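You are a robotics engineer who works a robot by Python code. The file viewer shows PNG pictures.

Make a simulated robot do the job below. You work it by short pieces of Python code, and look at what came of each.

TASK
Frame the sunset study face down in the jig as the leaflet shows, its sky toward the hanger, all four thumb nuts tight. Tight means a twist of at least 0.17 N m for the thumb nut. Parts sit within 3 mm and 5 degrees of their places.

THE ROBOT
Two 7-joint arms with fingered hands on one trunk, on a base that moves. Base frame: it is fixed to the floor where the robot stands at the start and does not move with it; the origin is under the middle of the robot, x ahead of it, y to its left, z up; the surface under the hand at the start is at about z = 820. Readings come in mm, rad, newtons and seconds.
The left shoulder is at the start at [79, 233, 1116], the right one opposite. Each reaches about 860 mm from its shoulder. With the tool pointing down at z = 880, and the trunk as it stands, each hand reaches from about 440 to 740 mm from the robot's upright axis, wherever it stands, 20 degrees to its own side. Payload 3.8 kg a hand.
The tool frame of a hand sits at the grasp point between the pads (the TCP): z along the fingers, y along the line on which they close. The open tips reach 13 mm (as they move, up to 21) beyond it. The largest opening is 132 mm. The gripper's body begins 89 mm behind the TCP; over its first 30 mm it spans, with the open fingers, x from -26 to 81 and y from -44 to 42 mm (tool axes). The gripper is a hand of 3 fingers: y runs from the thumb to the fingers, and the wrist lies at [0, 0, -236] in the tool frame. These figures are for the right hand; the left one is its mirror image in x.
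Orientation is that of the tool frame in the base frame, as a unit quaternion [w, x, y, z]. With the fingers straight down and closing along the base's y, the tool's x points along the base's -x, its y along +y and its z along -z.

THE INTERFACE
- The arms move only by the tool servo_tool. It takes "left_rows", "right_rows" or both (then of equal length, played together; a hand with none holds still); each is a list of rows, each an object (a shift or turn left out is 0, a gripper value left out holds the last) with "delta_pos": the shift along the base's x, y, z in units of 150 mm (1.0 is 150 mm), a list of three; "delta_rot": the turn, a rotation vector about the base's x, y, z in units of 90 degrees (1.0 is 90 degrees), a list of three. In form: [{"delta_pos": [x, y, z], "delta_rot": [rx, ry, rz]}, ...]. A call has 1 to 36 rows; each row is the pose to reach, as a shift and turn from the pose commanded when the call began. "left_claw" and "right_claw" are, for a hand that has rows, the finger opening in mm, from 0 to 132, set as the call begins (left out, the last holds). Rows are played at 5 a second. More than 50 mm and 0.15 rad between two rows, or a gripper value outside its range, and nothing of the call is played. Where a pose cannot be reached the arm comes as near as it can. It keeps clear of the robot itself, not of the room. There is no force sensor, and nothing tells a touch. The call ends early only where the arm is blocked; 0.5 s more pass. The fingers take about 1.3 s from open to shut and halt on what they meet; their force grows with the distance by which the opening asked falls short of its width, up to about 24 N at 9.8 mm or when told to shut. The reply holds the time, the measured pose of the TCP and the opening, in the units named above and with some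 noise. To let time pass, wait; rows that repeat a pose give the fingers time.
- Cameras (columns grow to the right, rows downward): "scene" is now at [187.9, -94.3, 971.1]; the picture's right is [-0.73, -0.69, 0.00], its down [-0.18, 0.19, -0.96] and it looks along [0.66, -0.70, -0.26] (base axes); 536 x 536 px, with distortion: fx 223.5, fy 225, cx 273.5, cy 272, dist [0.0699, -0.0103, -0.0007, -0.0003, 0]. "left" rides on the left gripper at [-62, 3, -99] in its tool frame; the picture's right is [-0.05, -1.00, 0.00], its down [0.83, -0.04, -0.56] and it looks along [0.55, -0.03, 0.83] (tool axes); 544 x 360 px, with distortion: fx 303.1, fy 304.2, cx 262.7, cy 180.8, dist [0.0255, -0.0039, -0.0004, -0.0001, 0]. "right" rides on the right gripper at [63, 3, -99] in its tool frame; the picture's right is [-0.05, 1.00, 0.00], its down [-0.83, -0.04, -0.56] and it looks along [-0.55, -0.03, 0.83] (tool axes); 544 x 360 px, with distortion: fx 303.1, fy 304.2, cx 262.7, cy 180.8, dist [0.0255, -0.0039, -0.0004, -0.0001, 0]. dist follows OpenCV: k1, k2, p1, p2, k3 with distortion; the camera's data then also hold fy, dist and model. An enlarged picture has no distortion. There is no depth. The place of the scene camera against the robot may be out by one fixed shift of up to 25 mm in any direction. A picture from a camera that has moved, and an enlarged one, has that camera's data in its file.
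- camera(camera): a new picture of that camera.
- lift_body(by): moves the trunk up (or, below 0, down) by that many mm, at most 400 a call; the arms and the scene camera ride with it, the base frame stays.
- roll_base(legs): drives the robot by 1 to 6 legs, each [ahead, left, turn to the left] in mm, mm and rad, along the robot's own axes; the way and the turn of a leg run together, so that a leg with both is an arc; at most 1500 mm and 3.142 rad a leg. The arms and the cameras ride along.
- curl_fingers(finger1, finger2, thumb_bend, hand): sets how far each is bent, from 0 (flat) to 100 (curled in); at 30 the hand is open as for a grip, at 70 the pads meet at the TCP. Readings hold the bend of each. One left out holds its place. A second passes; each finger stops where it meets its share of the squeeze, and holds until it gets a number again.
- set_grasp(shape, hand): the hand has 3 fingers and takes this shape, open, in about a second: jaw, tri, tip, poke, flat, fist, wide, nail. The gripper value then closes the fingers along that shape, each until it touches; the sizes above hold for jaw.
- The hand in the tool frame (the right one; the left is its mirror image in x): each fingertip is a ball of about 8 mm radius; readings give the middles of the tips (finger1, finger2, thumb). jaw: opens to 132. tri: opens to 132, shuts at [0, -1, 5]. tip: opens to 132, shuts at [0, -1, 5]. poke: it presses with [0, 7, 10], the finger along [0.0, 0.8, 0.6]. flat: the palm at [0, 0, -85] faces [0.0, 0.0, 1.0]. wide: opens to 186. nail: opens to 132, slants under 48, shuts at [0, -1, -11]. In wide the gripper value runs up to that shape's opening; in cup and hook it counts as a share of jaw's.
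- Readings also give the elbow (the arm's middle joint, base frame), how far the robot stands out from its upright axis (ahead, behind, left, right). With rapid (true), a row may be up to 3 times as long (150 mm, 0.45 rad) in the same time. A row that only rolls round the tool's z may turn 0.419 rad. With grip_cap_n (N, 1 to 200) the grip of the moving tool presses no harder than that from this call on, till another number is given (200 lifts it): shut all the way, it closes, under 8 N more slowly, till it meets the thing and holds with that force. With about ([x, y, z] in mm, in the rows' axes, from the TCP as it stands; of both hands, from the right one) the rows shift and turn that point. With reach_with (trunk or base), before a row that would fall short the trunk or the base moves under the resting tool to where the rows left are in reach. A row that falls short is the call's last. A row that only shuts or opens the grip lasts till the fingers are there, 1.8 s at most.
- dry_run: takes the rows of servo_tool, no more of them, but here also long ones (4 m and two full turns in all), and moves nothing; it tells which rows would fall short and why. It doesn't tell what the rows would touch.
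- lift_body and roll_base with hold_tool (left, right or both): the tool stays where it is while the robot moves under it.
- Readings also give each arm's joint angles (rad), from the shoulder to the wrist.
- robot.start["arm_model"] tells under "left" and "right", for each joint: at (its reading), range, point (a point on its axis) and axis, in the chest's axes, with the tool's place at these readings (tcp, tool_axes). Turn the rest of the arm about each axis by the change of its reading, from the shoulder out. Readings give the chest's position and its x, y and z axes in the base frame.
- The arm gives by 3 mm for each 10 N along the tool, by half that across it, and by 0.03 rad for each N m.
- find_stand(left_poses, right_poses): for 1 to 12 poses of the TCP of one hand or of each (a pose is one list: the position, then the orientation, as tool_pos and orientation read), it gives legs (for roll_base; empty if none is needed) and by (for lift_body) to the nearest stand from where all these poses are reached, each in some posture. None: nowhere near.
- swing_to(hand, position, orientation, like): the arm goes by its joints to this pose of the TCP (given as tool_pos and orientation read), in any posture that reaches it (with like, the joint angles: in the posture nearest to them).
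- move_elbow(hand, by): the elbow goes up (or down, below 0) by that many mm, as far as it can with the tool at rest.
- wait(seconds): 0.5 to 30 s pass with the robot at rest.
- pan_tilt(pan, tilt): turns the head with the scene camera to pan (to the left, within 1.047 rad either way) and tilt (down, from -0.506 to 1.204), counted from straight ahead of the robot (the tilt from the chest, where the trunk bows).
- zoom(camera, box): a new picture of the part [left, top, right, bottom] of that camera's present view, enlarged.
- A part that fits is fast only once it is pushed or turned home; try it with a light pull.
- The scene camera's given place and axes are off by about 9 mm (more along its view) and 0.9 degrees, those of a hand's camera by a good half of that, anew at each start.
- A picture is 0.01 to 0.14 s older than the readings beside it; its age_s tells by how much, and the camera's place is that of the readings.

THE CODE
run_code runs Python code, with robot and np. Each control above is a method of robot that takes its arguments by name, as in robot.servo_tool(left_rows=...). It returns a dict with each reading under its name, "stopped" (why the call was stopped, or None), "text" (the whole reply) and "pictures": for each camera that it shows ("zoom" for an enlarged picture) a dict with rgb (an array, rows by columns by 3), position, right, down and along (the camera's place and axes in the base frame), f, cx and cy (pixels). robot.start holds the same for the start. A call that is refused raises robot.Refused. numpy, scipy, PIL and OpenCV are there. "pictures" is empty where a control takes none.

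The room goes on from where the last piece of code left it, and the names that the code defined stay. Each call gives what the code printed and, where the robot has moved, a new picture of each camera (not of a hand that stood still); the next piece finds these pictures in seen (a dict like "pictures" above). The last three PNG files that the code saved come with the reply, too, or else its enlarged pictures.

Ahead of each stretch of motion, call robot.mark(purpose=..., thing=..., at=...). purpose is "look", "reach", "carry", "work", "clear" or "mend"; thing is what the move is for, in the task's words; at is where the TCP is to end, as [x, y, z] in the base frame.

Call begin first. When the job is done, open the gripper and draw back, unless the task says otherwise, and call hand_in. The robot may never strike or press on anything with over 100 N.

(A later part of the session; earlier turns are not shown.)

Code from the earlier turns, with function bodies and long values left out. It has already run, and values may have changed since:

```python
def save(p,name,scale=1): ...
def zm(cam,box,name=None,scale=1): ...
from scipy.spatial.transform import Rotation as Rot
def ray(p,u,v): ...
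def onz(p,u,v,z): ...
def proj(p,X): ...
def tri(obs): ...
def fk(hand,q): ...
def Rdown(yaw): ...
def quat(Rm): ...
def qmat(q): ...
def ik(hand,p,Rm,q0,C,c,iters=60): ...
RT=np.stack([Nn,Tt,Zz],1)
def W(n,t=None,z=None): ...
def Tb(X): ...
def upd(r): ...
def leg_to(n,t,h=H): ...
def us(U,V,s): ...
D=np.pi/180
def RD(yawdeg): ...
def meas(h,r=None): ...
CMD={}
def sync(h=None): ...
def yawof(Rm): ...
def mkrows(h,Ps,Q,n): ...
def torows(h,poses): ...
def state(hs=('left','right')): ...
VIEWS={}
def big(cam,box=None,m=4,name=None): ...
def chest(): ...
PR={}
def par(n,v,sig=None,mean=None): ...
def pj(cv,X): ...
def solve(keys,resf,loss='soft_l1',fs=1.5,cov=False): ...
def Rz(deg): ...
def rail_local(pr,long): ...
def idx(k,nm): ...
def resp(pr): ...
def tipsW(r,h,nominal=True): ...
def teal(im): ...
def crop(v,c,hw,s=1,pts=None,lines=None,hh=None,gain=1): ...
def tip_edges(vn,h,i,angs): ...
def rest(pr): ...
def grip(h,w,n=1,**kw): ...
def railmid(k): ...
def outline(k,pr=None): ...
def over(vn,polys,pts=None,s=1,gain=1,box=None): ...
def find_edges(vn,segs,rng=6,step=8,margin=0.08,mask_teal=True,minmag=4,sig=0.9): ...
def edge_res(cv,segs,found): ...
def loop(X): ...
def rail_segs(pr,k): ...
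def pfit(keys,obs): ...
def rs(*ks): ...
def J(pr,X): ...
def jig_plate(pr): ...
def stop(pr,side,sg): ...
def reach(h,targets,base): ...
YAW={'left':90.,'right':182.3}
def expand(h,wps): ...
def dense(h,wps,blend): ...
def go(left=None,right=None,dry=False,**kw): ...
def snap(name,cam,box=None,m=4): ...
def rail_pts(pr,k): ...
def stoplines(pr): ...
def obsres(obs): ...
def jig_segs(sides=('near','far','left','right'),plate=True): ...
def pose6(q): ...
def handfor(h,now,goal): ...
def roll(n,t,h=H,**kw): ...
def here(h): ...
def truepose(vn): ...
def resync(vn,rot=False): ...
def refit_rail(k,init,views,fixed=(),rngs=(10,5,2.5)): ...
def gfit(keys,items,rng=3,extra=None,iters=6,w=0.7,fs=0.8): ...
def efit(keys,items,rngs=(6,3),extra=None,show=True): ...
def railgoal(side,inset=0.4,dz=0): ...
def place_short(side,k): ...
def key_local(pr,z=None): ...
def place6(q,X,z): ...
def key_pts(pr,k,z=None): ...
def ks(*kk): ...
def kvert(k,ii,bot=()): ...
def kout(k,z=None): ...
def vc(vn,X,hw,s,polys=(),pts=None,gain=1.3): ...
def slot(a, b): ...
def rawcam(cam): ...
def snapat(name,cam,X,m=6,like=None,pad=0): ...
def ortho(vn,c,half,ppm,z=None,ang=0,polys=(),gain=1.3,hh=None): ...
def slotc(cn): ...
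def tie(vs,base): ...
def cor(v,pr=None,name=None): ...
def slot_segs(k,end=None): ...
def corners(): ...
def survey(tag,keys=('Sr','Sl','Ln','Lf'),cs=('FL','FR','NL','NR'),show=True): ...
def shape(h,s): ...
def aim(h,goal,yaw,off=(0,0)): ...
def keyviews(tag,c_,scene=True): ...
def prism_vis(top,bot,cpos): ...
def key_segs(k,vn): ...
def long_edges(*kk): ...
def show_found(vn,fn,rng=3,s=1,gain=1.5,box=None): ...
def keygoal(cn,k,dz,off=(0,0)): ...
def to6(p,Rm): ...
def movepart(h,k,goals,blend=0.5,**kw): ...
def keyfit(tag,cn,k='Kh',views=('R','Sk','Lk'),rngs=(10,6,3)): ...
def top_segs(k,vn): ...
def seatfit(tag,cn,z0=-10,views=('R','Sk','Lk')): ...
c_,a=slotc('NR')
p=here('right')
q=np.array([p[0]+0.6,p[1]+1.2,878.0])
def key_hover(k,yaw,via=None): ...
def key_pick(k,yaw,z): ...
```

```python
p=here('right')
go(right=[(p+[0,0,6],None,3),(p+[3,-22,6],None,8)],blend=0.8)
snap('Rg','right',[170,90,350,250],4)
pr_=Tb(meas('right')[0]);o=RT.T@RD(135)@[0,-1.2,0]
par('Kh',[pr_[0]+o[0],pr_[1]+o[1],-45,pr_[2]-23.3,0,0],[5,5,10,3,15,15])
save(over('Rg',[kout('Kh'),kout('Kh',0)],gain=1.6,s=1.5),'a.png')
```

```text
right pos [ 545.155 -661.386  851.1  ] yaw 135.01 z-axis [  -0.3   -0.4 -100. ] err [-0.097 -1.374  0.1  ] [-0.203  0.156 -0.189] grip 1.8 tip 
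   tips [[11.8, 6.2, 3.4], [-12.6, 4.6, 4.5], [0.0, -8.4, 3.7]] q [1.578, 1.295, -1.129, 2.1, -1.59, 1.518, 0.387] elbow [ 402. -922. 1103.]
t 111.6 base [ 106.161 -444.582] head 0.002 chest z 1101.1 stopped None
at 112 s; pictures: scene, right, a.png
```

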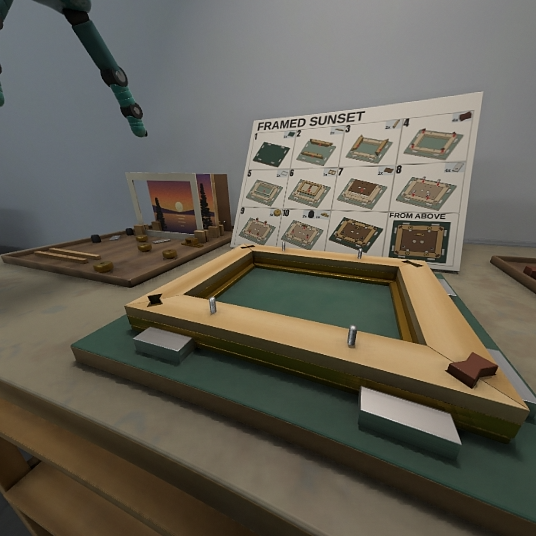

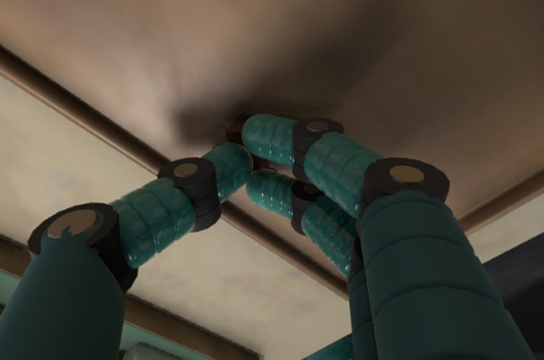

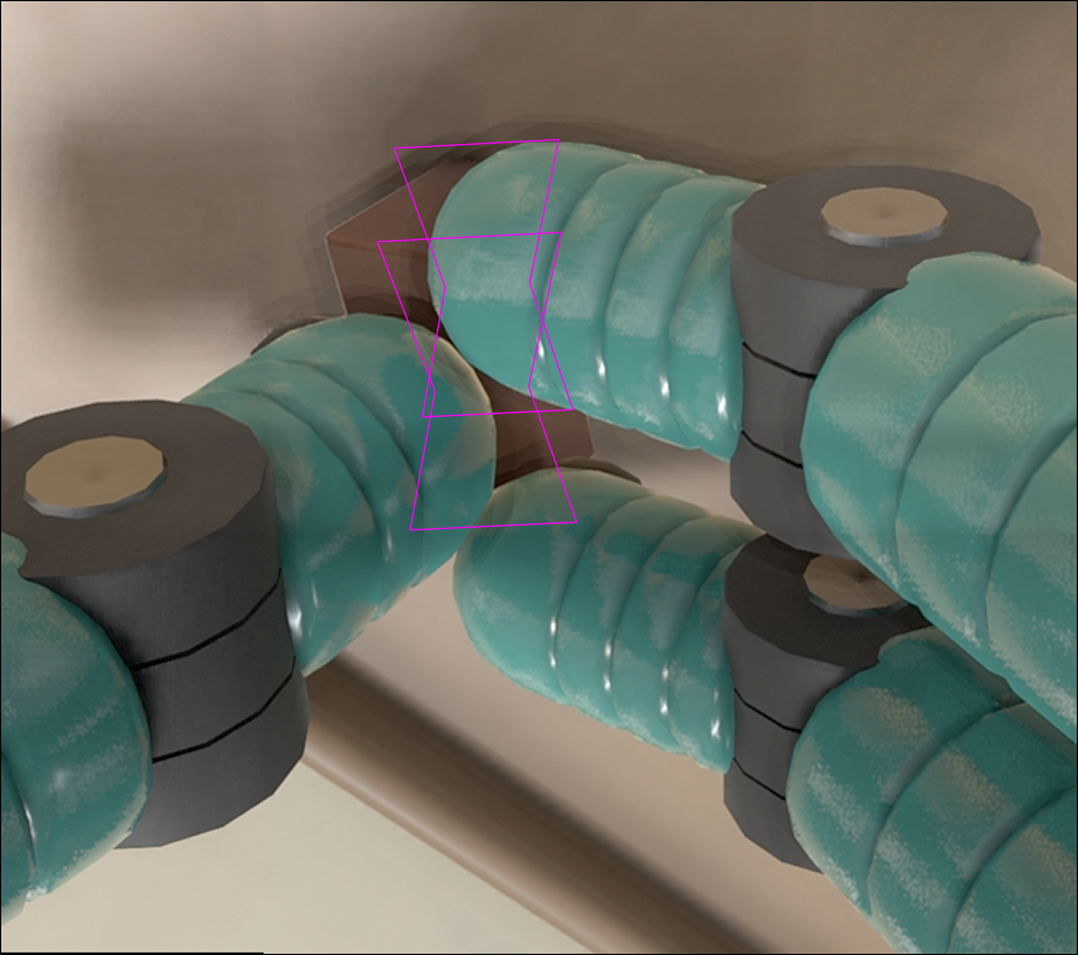

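```python
robot.mark(purpose='look',thing='second corner key, rolled in the pinch',at=list(CMD['right'][0]))
r=upd(robot.pan_tilt(pan=-0.3,tilt=0.4))
snapat('Sg','scene',[545,-661,838],6);save(over('Sg',[kout('Kh'),kout('Kh',0)],gain=1.7,s=2),'a.png')
snap('St','scene',[290,200,536,330],4);save(over('St',[],gain=1.5),'b.png')
```

```text
at 113 s; pictures: scene, a.png, b.png
```

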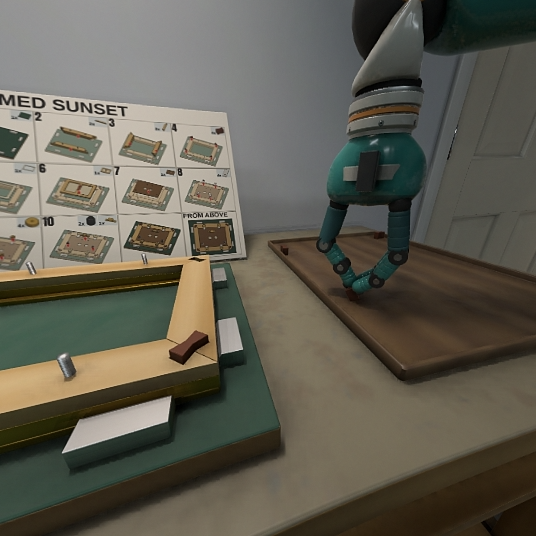

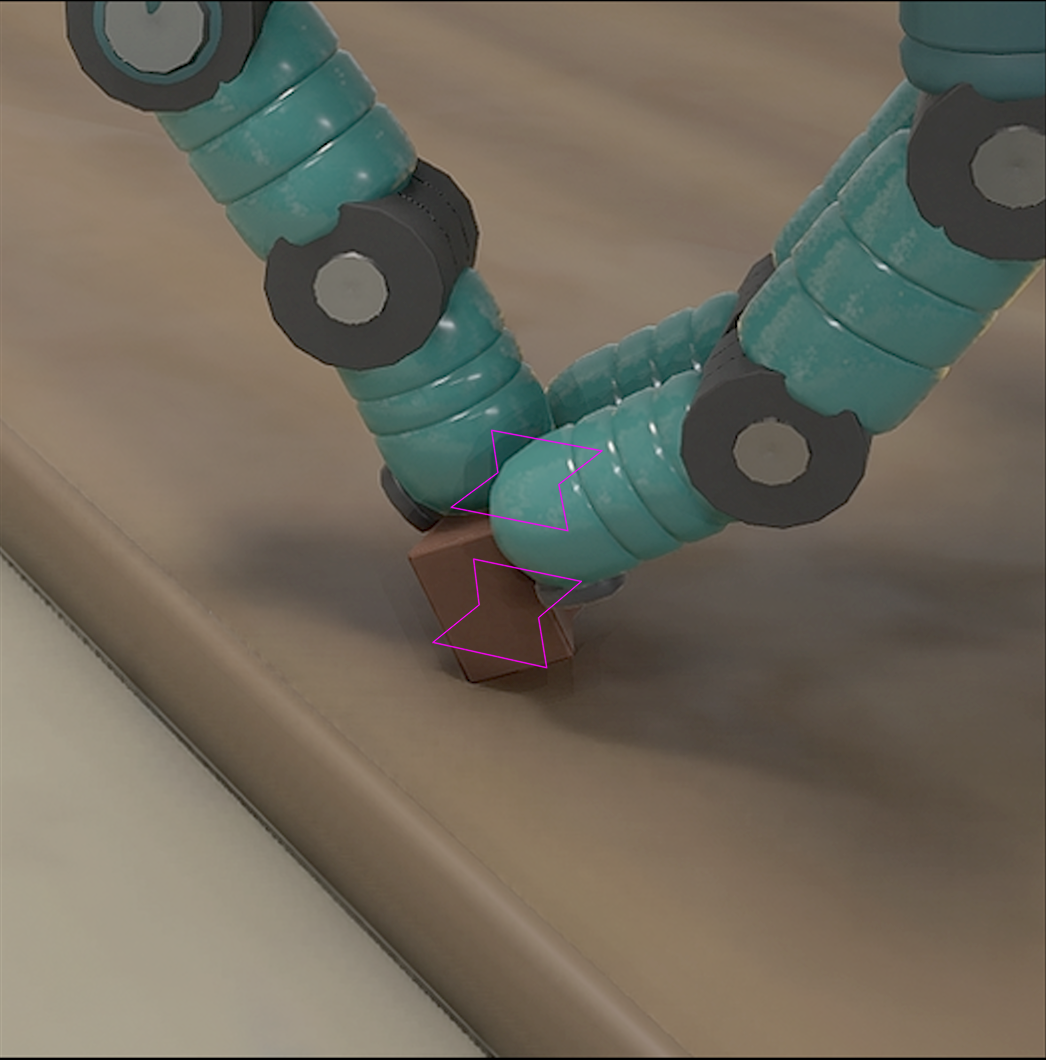

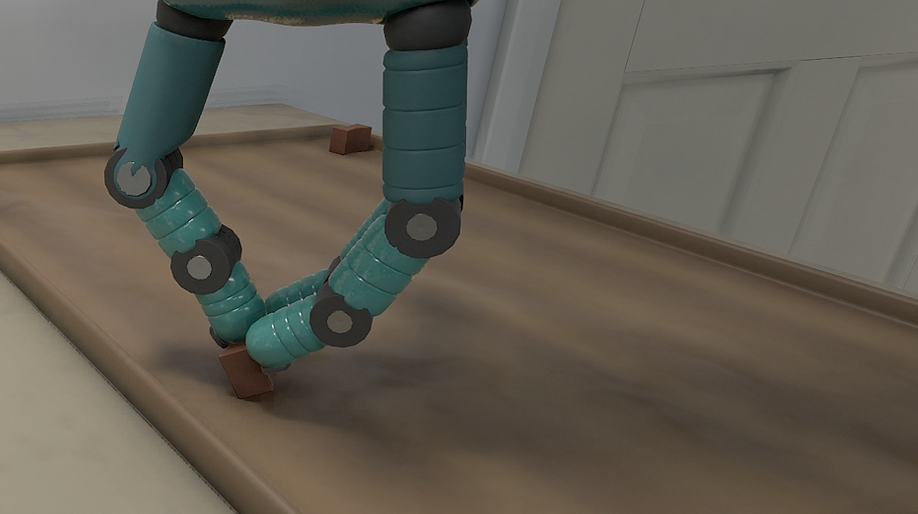

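```python
piv=onz(cor('Sg'),235,340,825);print(piv,Tb(meas('right')[0]))
d=Rz(135)@[0,1,0];Rr=Rot.from_rotvec(np.cross([0,0,1],d)*15*D).as_matrix()
p=here('right');p2=piv+Rr@(p-piv)+[0,0,0.3];print(p2)
robot.mark(purpose='mend',thing='second corner key, stood up again',at=list(W(p2)))
go(right=[(p2,RT@Rr@RT.T@CMD['right'][1],3)],blend=1)
snapat('Sg','scene',[545,-661,838],6);im1=over('Sg',[],gain=1.7,s=1)
grip('right',24,n=2)
snapat('Sg','scene',[545,-661,838],6);save(np.hstack([im1[:520],over('Sg',[],gain=1.7,s=1)[:520]]),'a.png')
```

```text
[ 538.438 -651.083  825.   ] [ 545.116 -661.294  851.   ]
[ 540.53  -664.734  850.027]
right pos [ 540.883 -663.859  849.7  ] yaw 134.89 z-axis [ 18.5  18.2 -96.6] err [ 0.353  0.875 -0.327] [ 0.01  -0.051 -0.327] grip 2.4 tip 
   tips [[11.8, 6.2, 3.4], [-12.6, 4.6, 4.5], [0.0, -8.4, 3.7]] q [1.422, 1.501, -1.054, 2.278, -1.693, 1.199, 0.375] elbow [ 346. -963. 1119.]
t 114.3 base [ 106.161 -444.582] head 0.002 chest z 1101.0 stopped None
right pos [ 540.883 -663.859  849.7  ] yaw 134.88 z-axis [ 18.3  18.1 -96.6] err [ 0.353  0.875 -0.327] [-0.08   0.082 -0.323] grip 24.8 tip 
   tips [[11.5, 19.2, 5.1], [-12.2, 20.5, 4.9], [0.3, -20.5, 4.2]] q [1.422, 1.501, -1.054, 2.278, -1.691, 1.199, 0.374] elbow [ 346. -963. 1119.]
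t 115.4 base [ 106.161 -444.582] head 0.002 chest z 1101.0 stopped None
at 115 s; pictures: scene, right, a.png
```

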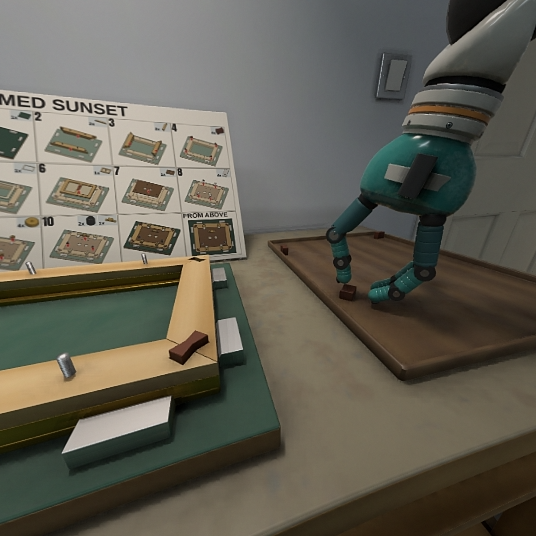

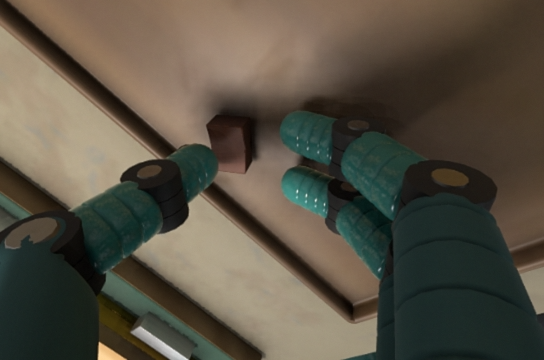

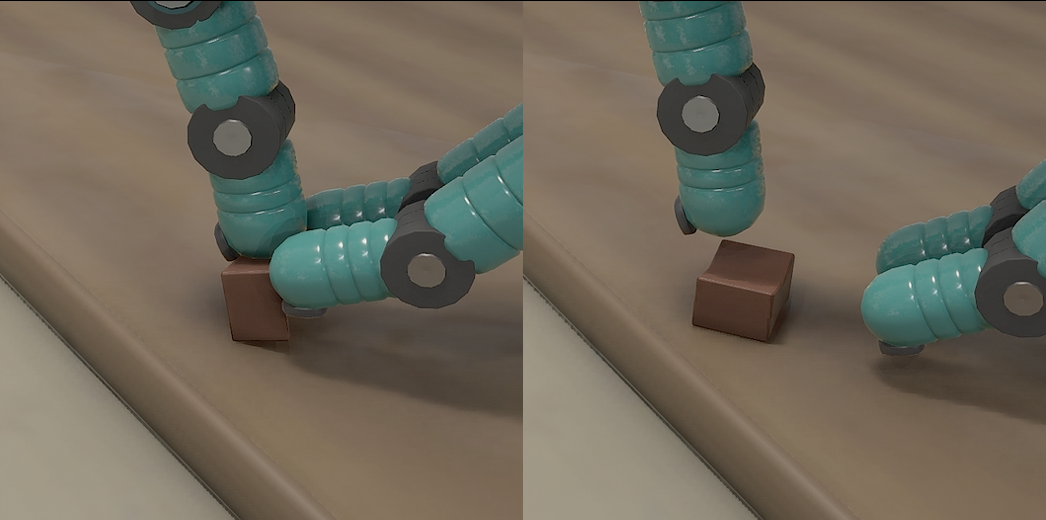

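```python
snap('Rg','right',[150,70,350,230],4)
def key_pts(pr,k,z=None):
    X=key_local(pr,z)
    if k.startswith('Ky'):   # lying on its side; former top faces local +y
        n,t,a=pr[k][:3];L,we,ww,h=pr['keyd']
        return np.c_[X[:,0],X[:,2]-h/2,-X[:,1]+we/2]@Rz(a).T+[n,t,pr['zfloor'][0]]
    return place6(pr[k],X,pr['zfloor'][0])
c_=onz(cor('Sg'),742-523,285,833);print(c_)
par('Ky',[c_[0],c_[1],-48],[10,10,20])
pfit(['Ky'],[('Sg',lambda pr:np.vstack([key_pts(pr,'Ky')[[3,5]],key_pts(pr,'Ky',0)[[3,5]]]),np.array([(696,279),(723,241),(775,292),(795,254)])-[523,0])])
efit(['Ky'],[('Sg',key_segs('Ky','Sg'))],rngs=(4,3))
par('Ky2',PR['Ky'],[10,10,20]);efit(['Ky2'],[('Rg',key_segs('Ky2','Rg'))],rngs=(16,8,3))
save(np.hstack([vc('Rg',[*PR['Ky'][:2],832],200,1.2,[kout('Ky2'),kout('Ky2',0)]),vc('Sg',[*PR['Ky'][:2],832],100,2.4,[kout('Ky'),kout('Ky',0)])]),'a.png')
```

```text
[ 548.03  -652.485  833.   ]
[('Ky', array([ 549.841, -654.465,  -46.222]))] res [ 1.  -1.3 -1.1 -2.1 -0.4  2.9  0.5  0.1]
[('Sg', 90, 0.42)]
Ky [ 549.962 -654.392  -46.483] +- [0.113 0.095 0.303]
[('Rg', 112, 0.24)]
Ky2 [ 550.934 -653.535  -47.195] +- [0.021 0.031 0.197]
at 115 s; pictures: a.png
```

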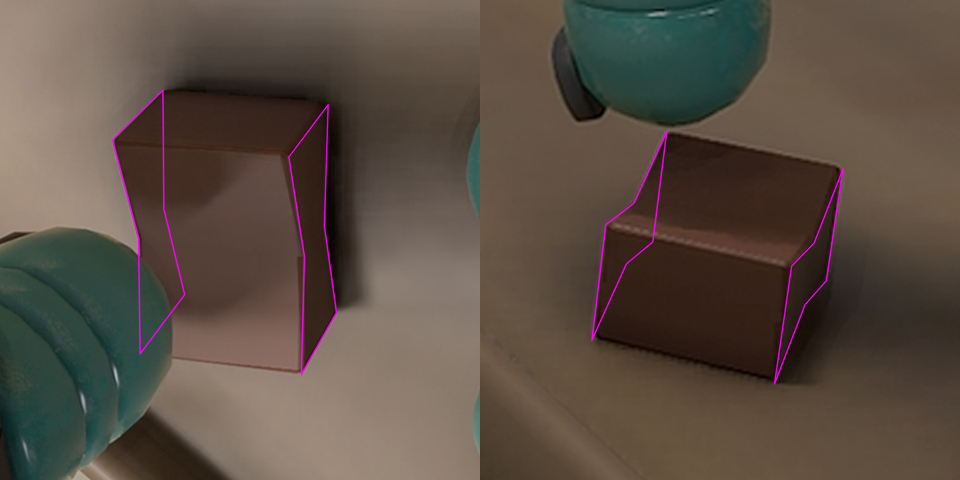

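```python
def Rt(Rm): return RT@Rm      # table orientation -> world
def RDt(yaw): return RT.T@RD(yaw)
def rotax(ax,deg): ax=np.array(ax,float);return Rot.from_rotvec(ax/np.linalg.norm(ax)*deg*D).as_matrix()
ky=np.array([550.6,-653.9]);ka=-46.9
bdir=Rz(ka+90)@[1,0,0];pin=np.array([*ky,834.4])+bdir*2.5
Rg=RDt(ka+270+18.5)@rotax([1,0,0],0)
Rg=rotax(Rg[:,0],2*np.sign(np.cross(Rg[:,0],Rg[:,1])[2]))@Rg   # thumb side down
pt=np.array([-6,-0.5,4.4]);tcp=pin-Rg@pt
print(tcp,[tcp+Rg@np.array(x) for x in ([11.8,19.8,5],[-12,19.8,5],[0,-20.5,4])])
# placing
a2=-90;Ryaw=Rz(a2-ka);tilt=68;Rtl=rotax([0,-1,0],tilt)
Rp=Rtl@Ryaw@Rg;print('tool x,z',Rp[:,0],Rp[:,2])
hp=9.5*np.cos(tilt*D)+10.5*np.sin(tilt*D);pin2=np.array([690,-760,824.9+hp+0.5]);tcp2=pin2-Rp@pt;print(tcp2)
for nm,x in dict(box=[-46,0,-125],box2=[-46,15,-160],kn1=[-10,-30,-14],kn2=[-11,-48,-42],f2=[-22,32,-8],body=[-28,0,-110],wrist=[-40,0,-200]).items(): print(nm,tcp2+Rp@x)
p=here('right')
wp=[(p+[0,0,14],RT@RDt(135),10),(tcp+[0,0,26],ka+270+18.5),(tcp,RT@Rg),(tcp+[0,0,30],RT@Rg),(tcp2+[0,0,40],RT@Rp),(tcp2,RT@Rp)]
YAW['right']=135.
r=go(right=wp,dry=True)
```

```text
[ 555.584 -647.079  838.815] [array([ 578.756, -646.193,  834.509]), array([ 567.436, -667.129,  834.509]), array([ 537.685, -637.401,  834.102])]
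tool x,z [0.355 0.317 0.879] [ 0.931 -0.033 -0.364]
[ 688.079 -758.424  845.725]
box [ 555.392 -768.883  850.793]
box2 [ 524.112 -781.941  868.143]
kn1 [ 668.903 -732.702  832.817]
kn2 [ 640.931 -715.033  836.606]
f2 [ 675.584 -795.468  839.121]
body [ 575.748 -763.668  861.158]
wrist [ 487.716 -764.497  883.377]
30 rows; right hand would fall short: row 28, 29, 30 (row 28: joint 5 at its end (1 is at the shoulder); short by 13.0 mm and 0.105 rad; another posture of the arm reaches the last pose; with reach_with the robot looks for a place from which the rows are in reach)
right fingertips at the last pose, as now bent (base frame): [[339.0, -986.0, 860.0], [328.0, -989.0, 839.0], [345.0, -950.0, 837.0]]
at 115 s; pictures: scene
```

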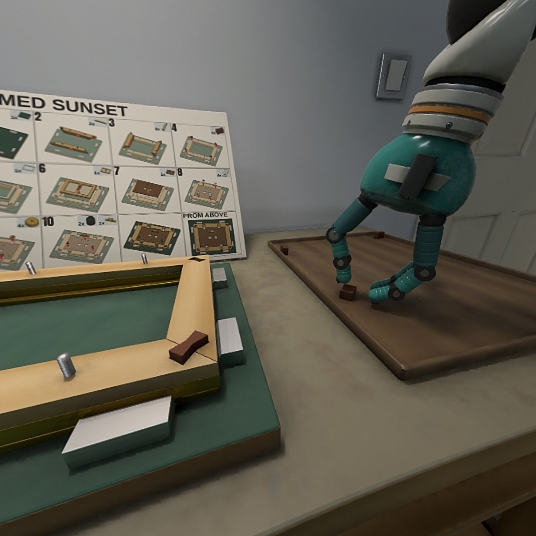

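```python
for a2,xy in ((-70,(690,-740)),(-55,(670,-725)),(-47,(650,-710))):
    Ryaw=Rz(a2-ka);tilt=69;Rtl=rotax(Rz(a2)@[1,0,0],tilt)
    Rp=Rtl@Ryaw@Rg
    hp=9.5*np.cos(tilt*D)+10.5*np.sin(tilt*D);pin2=np.array([*xy,824.9+hp+0.5]);tcp2=pin2-Rp@pt
    wp=[(p+[0,0,14],RT@RDt(135),10),(tcp+[0,0,26],ka+270+18.5),(tcp,RT@Rg),(tcp+[0,0,30],RT@Rg),(tcp2+[0,0,40],RT@Rp),(tcp2,RT@Rp)]
    print(a2,Rp[:,2],tcp2+Rp@[-46,0,-125]);r=go(right=wp,dry=True)
```

```text
-70 [ 0.892  0.289 -0.348] [ 566.369 -794.452  848.355]
29 rows; every row is in reach
right fingertips at the last pose, as now bent (base frame): [[352.0, -965.0, 860.0], [343.0, -972.0, 839.0], [346.0, -930.0, 837.0]]
-55 [ 0.787  0.51  -0.348] [ 564.675 -809.594  848.355]
29 rows; every row is in reach
right fingertips at the last pose, as now bent (base frame): [[343.0, -941.0, 860.0], [336.0, -950.0, 839.0], [328.0, -909.0, 837.0]]
-47 [ 0.708  0.615 -0.348] [ 557.473 -808.429  848.355]
29 rows; every row is in reach
right fingertips at the last pose, as now bent (base frame): [[332.0, -918.0, 860.0], [327.0, -928.0, 839.0], [312.0, -888.0, 837.0]]
at 115 s; pictures: scene
```

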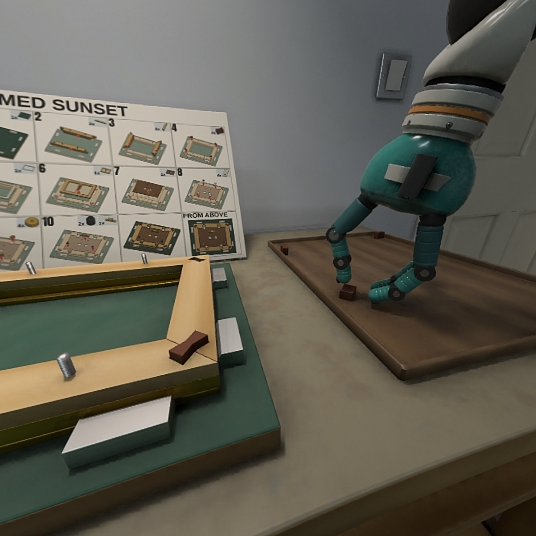

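```python
robot.mark(purpose='mend',thing='second corner key, lying on its side',at=list(W(tcp)))
go(right=[(p+[0,0,14],RT@RDt(135),10),(tcp+[0,0,24],ka+270+18.5),(tcp+[0,0,14],RT@Rg,8)],blend=1.2,rc=25)
snap('Rg','right',[150,70,350,230],3);par('Ky2',PR['Ky2'],[10,10,20]);efit(['Ky2'],[('Rg',key_segs('Ky2','Rg'))],rngs=(12,6,3))
pm,Rm=meas('right');print(Tb(pm+Rm@pt),pin)
save(vc('Rg',[*PR['Ky'][:2],832],200,1.5,[kout('Ky2'),kout('Ky2',0)],pts=[pin]),'a.png')
```

```text
right pos [ 556.556 -645.545  852.6  ] yaw -118.48 z-axis [  2.9  -1.7 -99.9] err [ 0.973  1.533 -0.215] [-0.017  0.1   -0.082] grip 25.0 tip 
   tips [[11.5, 19.2, 5.1], [-12.2, 20.5, 4.9], [0.3, -20.5, 4.2]] q [1.592, 1.236, -1.131, 2.077, -1.632, 1.539, -1.438] elbow [ 417. -907. 1102.]
t 119.5 base [ 106.161 -444.582] head 0.002 chest z 1102.9 stopped None
[('Rg', 101, 0.57)]
Ky2 [ 550.01  -654.77   -46.436] +- [0.039 0.044 0.26 ]
[ 553.383 -650.655  848.192] [ 552.425 -652.192  834.4  ]
at 120 s; pictures: scene, right, a.png
```

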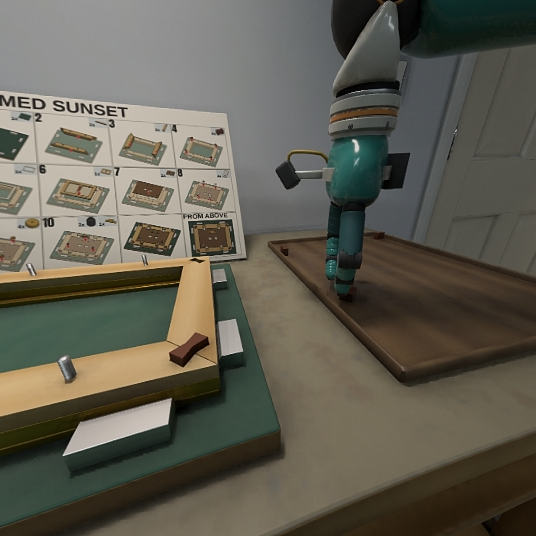

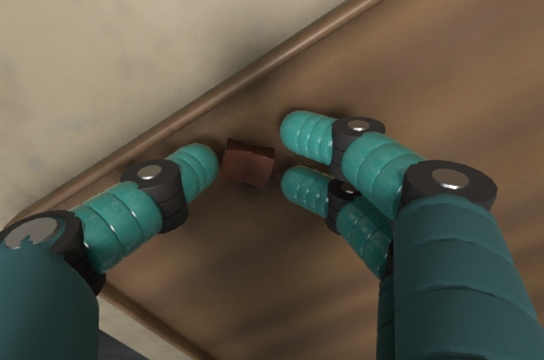

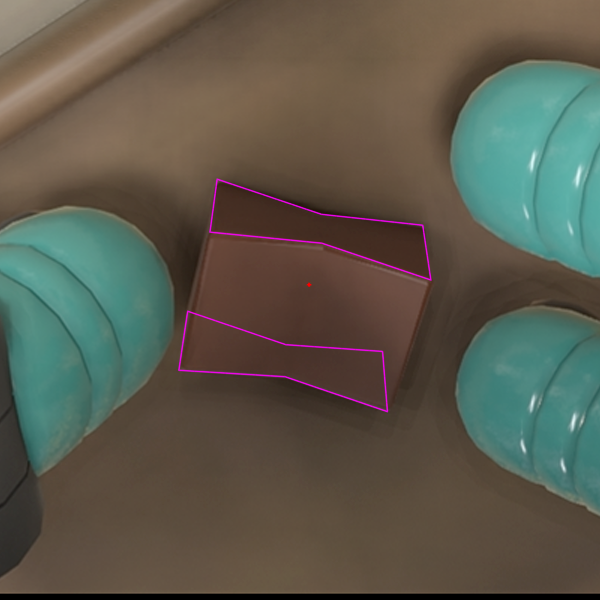

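```python
p=here('right')+[-1.7,-2.3,0]
go(right=[([p[0],p[1],848],None,4),([p[0],p[1],838.9],None,4)],blend=0.6)
r=grip('right',0,n=2,grip_cap_n=8)
snap('Rg','right',[150,70,350,230],3);snapat('Sg','scene',[550,-654,838],6);save(VIEWS['Rg'],'a.png');save(over('Sg',[],gain=1.6),'b.png')
```

```text
right pos [ 553.28  -649.334  839.3  ] yaw -118.59 z-axis [  2.8  -1.5 -99.9] err [-0.604  0.045  0.4  ] [ 0.069  0.176 -0.19 ] grip 25.0 tip 
   tips [[11.5, 19.2, 5.1], [-12.2, 20.5, 4.9], [0.3, -20.5, 4.2]] q [1.566, 1.237, -1.141, 2.08, -1.66, 1.518, -1.438] elbow [ 413. -910. 1094.]
t 120.9 base [ 106.161 -444.582] head 0.002 chest z 1103.0 stopped None
right pos [ 553.031 -649.005  839.6  ] yaw -118.59 z-axis [  2.8  -1.5 -99.9] err [-0.853  0.373  0.7  ] [ 0.069  0.176 -0.19 ] grip 14.4 tip 
   tips [[12.5, 7.0, 4.4], [-12.5, 18.0, 5.0], [0.8, -19.2, 4.0]] q [1.566, 1.237, -1.141, 2.082, -1.658, 1.518, -1.438] elbow [ 414. -909. 1097.]
t 122.0 base [ 106.161 -444.582] head 0.002 chest z 1103.0 stopped None
at 122 s; pictures: scene, right, a.png, b.png
```

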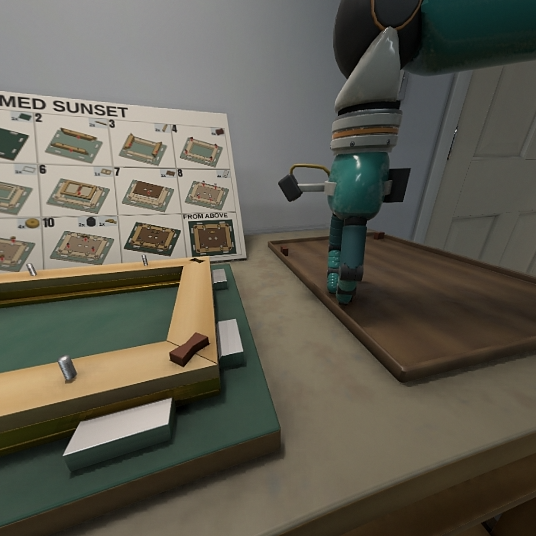

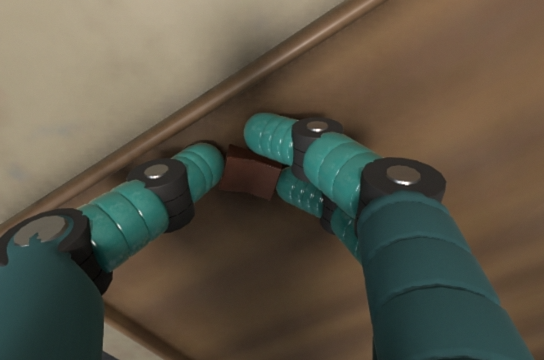

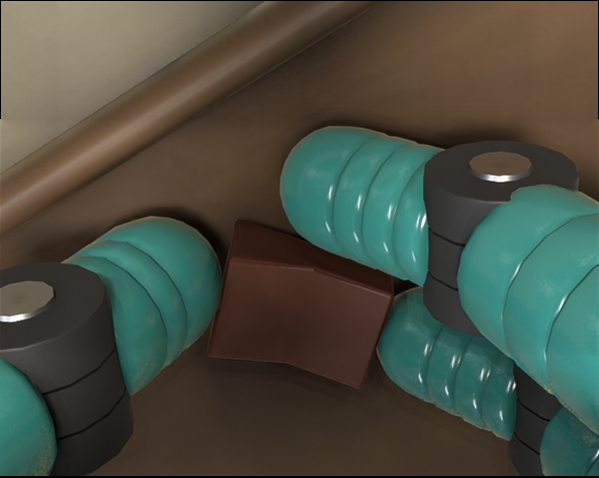

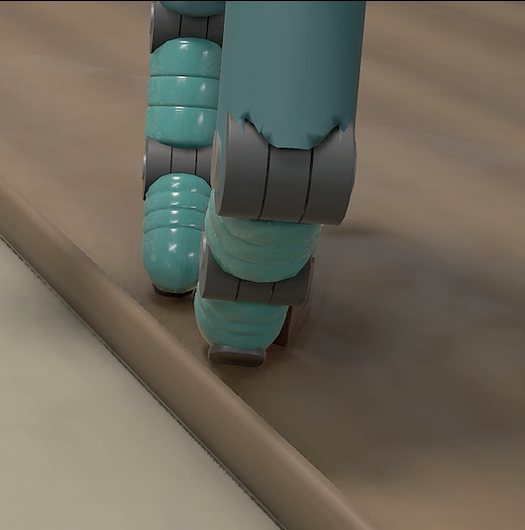

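```python
p=here('right')
go(right=[(p+[0,0,1.2],None,2)],blend=0,hold=4,rc=0,grip_cap_n=9)
go(right=[(p+[0,-1,5],None,3)],blend=0.5)
snap('Rg','right',[150,70,350,230],3);save(VIEWS['Rg'],'a.png')
```

```text
right pos [ 552.939 -649.044  839.4  ] yaw -118.59 z-axis [  2.9  -1.7 -99.9] err [-0.945  0.334 -0.7  ] [-0.016  0.098 -0.191] grip 11.2 tip 
   tips [[12.6, 0.4, 1.9], [-12.9, 17.8, 6.2], [0.9, -14.6, 3.2]] q [1.566, 1.237, -1.141, 2.084, -1.662, 1.518, -1.436] elbow [ 412. -911. 1097.]
t 123.2 base [ 106.161 -444.582] head 0.002 chest z 1102.9 stopped None
right pos [ 553.174 -649.596  842.4  ] yaw -118.59 z-axis [  2.9  -1.7 -99.9] err [-0.71   0.782 -1.5  ] [-0.016  0.098 -0.191] grip 11.0 tip 
   tips [[12.6, 0.4, 1.9], [-12.9, 17.8, 6.2], [0.9, -14.6, 3.2]] q [1.569, 1.243, -1.136, 2.087, -1.653, 1.524, -1.436] elbow [ 412. -912. 1097.]
t 123.8 base [ 106.161 -444.582] head 0.002 chest z 1103.0 stopped None
at 124 s; pictures: scene, right, a.png
```

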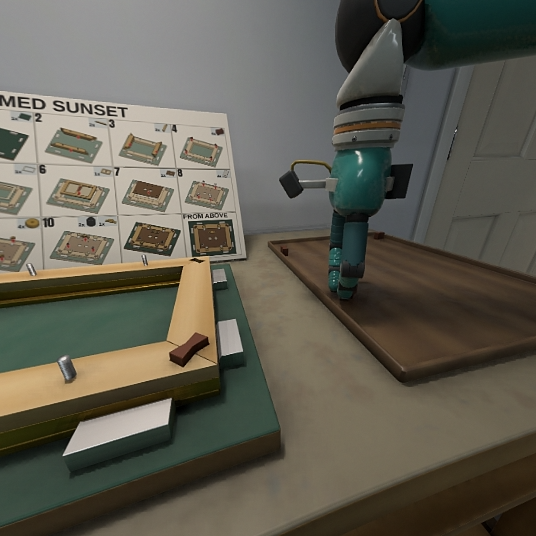

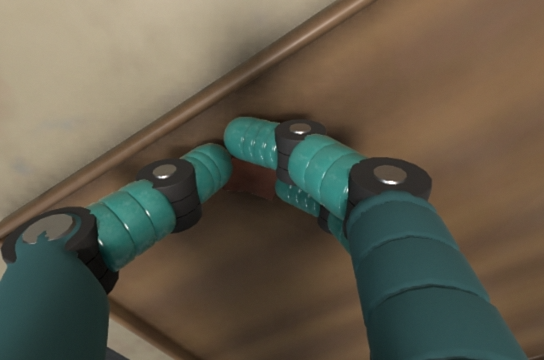

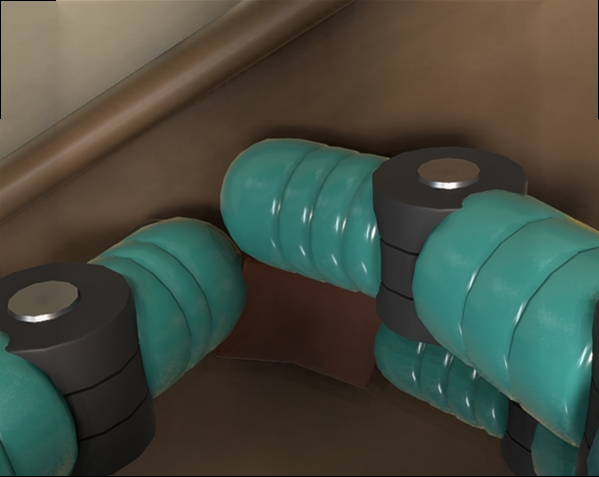

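```python
a2=ka;tilt=69;Rp=rotax(Rz(a2)@[1,0,0],tilt)@Rg
pt=np.array([-6,1.5,4.7])
pin2=np.array([650,-710,824.9+hp+0.5]);tcp2=pin2-Rp@pt
p=here('right')
go(right=[(p+[0,-3,18],None,10)],blend=0.8)
snap('Rg','right',[150,70,350,230],3);im=VIEWS['Rg']['rgb']
save(im,'a.png')
```

```text
right pos [ 553.193 -653.719  860.4  ] yaw -118.59 z-axis [  2.9  -1.7 -99.9] err [-0.691 -0.341 -1.5  ] [-0.016  0.098 -0.191] grip 10.9 tip 
   tips [[12.5, -0.8, 1.8], [-12.9, 17.8, 6.2], [0.9, -14.6, 3.2]] q [1.593, 1.264, -1.114, 2.091, -1.611, 1.55, -1.447] elbow [ 410. -915. 1106.]
t 124.7 base [ 106.161 -444.582] head 0.002 chest z 1103.0 stopped None
at 125 s; pictures: scene, right, a.png
```

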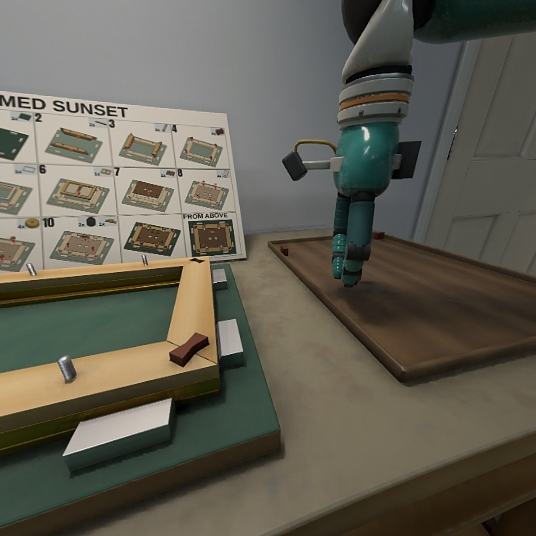

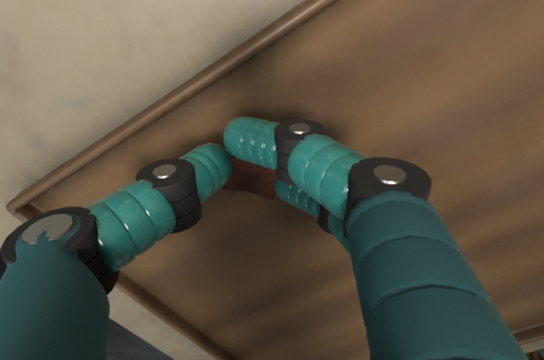

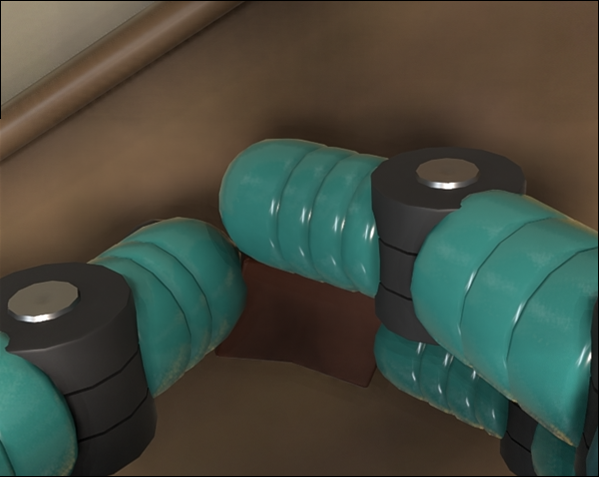

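```python
go(right=[(tcp2+[0,0,32],RT@Rp),(tcp2+[0,0,7],RT@Rp,10)],blend=1.5)
snap('Rg','right',[150,70,350,230],3);snapat('Sg','scene',[650,-710,838],6);save(VIEWS['Rg'],'a.png');save(over('Sg',[],gain=1.6,s=2,pts=[[650,-710,824.9]]),'b.png')
```

```text
right pos [ 645.555 -708.702  850.7  ] yaw -131.97 z-axis [ 70.5  61.8 -34.9] err [-0.251  0.456 -1.391] [0.175 0.213 0.034] grip 10.7 tip 
   tips [[12.5, -0.8, 1.8], [-12.9, 17.8, 6.2], [0.7, -15.9, 3.2]] q [0.621, 1.564, -0.698, 2.0, -2.25, -0.101, -1.497] elbow [  254. -1001.  1069.]
t 127.8 base [ 106.161 -444.582] head 0.002 chest z 1103.0 stopped None
at 128 s; pictures: scene, right, a.png, b.png
```

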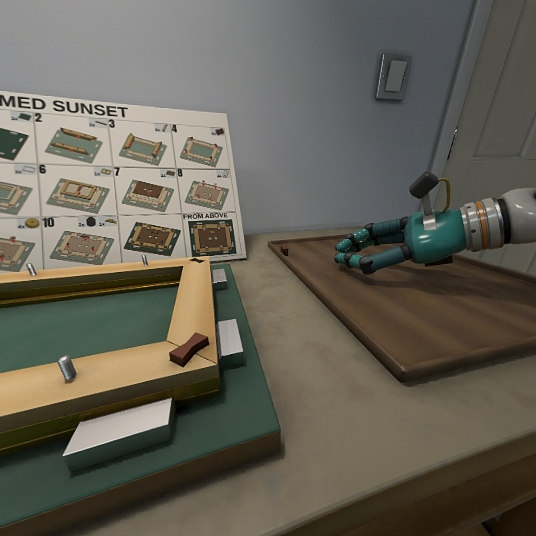

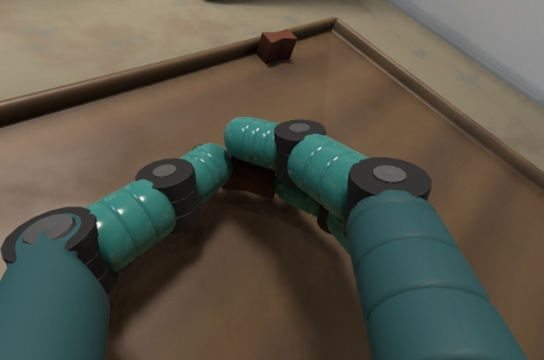

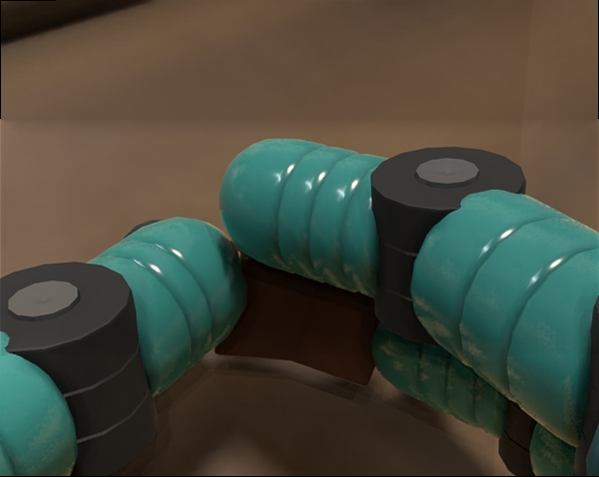

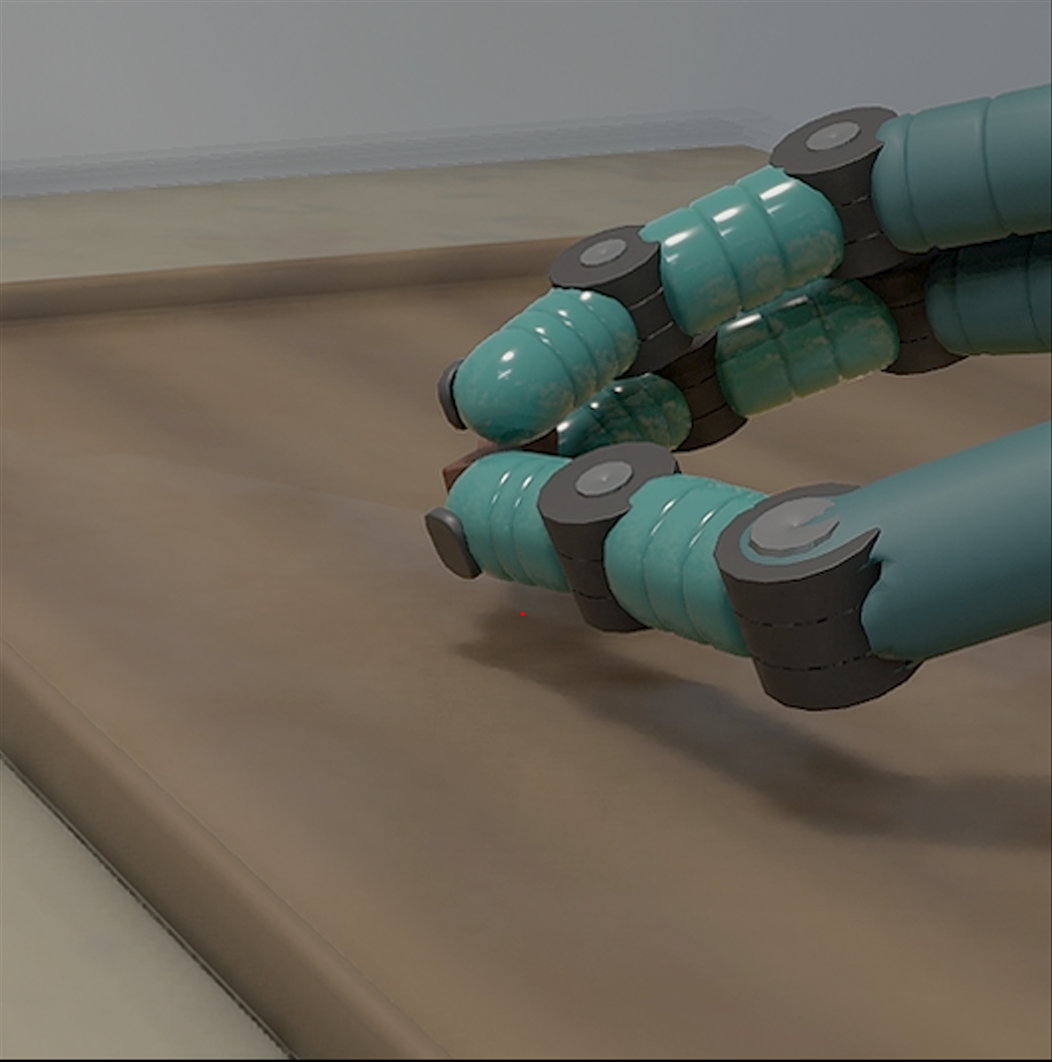

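```python
p=here('right')
go(right=[(p+[0,0,-5.8],None,3)],blend=0.5)
grip('right',32,n=2)
snap('Rg','right',[150,70,350,230],3);save(over('Rg',[],gain=1.5),'a.png')
```

```text
right pos [ 645.304 -709.134  845.4  ] yaw -131.85 z-axis [ 70.4  61.8 -35. ] err [-0.502  0.023 -0.891] [0.052 0.258 0.122] grip 9.5 tip 
   tips [[12.5, -0.8, 1.8], [-11.8, 15.6, 5.6], [0.2, -16.1, 4.2]] q [0.621, 1.548, -0.705, 1.99, -2.257, -0.103, -1.506] elbow [ 256. -997. 1065.]
t 128.7 base [ 106.161 -444.582] head 0.002 chest z 1102.9 stopped None
right pos [ 645.357 -709.003  845.7  ] yaw -131.94 z-axis [ 70.5  61.7 -35. ] err [-0.449  0.154 -0.591] [0.112 0.283 0.033] grip 33.6 tip 
   tips [[11.9, 22.9, 5.1], [-12.4, 25.3, 4.9], [-0.1, -24.8, 4.5]] q [0.621, 1.55, -0.705, 1.99, -2.255, -0.103, -1.504] elbow [ 256. -997. 1065.]
t 130.2 base [ 106.161 -444.582] head 0.002 chest z 1102.9 stopped None
at 130 s; pictures: scene, right, a.png
```

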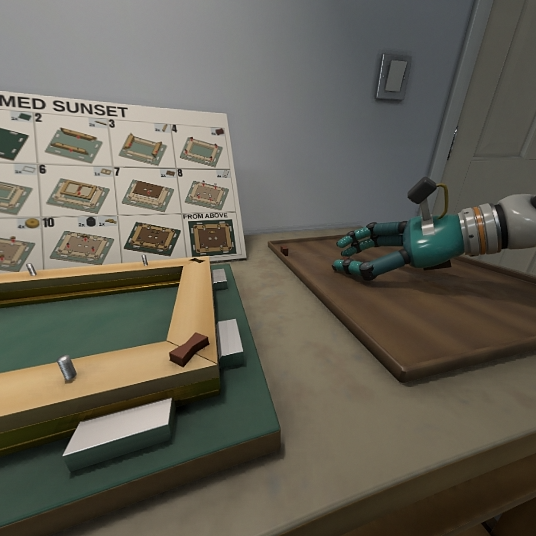

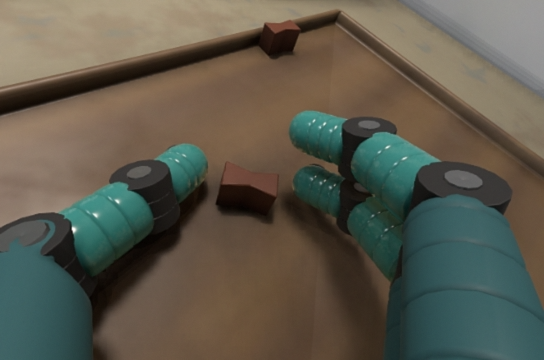

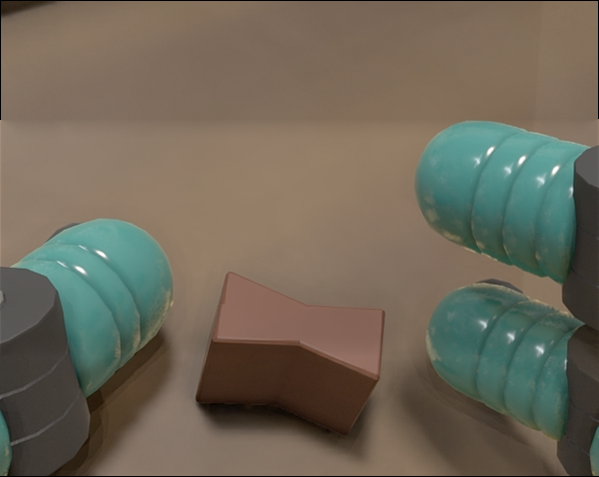

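```python
snap('R30','right',[190,0,400,230],5)
cv=cor('Rg');cc=np.array([onz(cv,*uv,840.8) for uv in [(230,272),(212,341),(384,310),(379,378)]]);d=cc[2:].mean(0)-cc[:2].mean(0)
par('K2',[*cc.mean(0)[:2],np.degrees(np.arctan2(d[1],d[0]))],[5,5,10])
efit(['K2'],[('R30',key_segs('K2','R30'))],rngs=(10,5,3))
par('K4b',PR['K4'],[5,5,10]);efit(['K4b'],[('R30',key_segs('K4b','R30'))],rngs=(14,6,3));print(PR['K4'])
save(over('R30',[kout('K2'),kout('K2',0),kout('K4b'),kout('K4b',0)],gain=1.3,s=0.8),'b.png')
p=here('right');q=PR['K2'];yaw=q[2]+180
robot.mark(purpose='reach',thing='second corner key',at=list(W(q[0],q[1],842)))
o=RDt(yaw)@[0,-1.5,0]
go(right=[(p+[-3,-3,26],None,14),([q[0]-o[0],q[1]-o[1],885],RD(yaw)),([q[0]-o[0],q[1]-o[1],866],RD(yaw),12)],blend=1.5,rc=30);YAW['right']=yaw
snap('Rk','right',[120,40,400,330],3);par('K2b',PR['K2'],[5,5,10]);efit(['K2b'],[('Rk',key_segs('K2b','Rk'))],rngs=(16,8,3))
save(vc('Rk',[*PR['K2b'][:2],836],220,1.2,[kout('K2b'),kout('K2b',0)]),'a.png')
```

```text
[('R30', 121, 0.83)]
K2 [ 646.99  -710.027  -49.417] +- [0.023 0.021 0.165]
[('R30', 0, None)]
K4b [ 787.993 -898.298  -80.279] +- [ 5.  5. 10.]
[ 787.993 -898.298  -80.279]
right pos [ 644.46  -711.234  864.9  ] yaw 130.50 z-axis [  -0.6   -0.1 -100. ] err [-1.39  -0.231 -1.1  ] [-0.033  0.361 -0.086] grip 29.8 tip 
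   tips [[11.9, 22.9, 5.1], [-12.5, 23.1, 4.8], [-0.1, -24.0, 3.6]] q [1.407, 1.121, -0.764, 1.66, -1.726, 1.763, 0.086] elbow [ 420. -898. 1050.]
t 134.9 base [ 106.161 -444.582] head 0.002 chest z 1101.7 stopped None
[('Rk', 95, 0.81)]
K2b [ 645.965 -711.285  -48.871] +- [0.041 0.048 0.226]
at 135 s; pictures: scene, right, b.png, a.png
```

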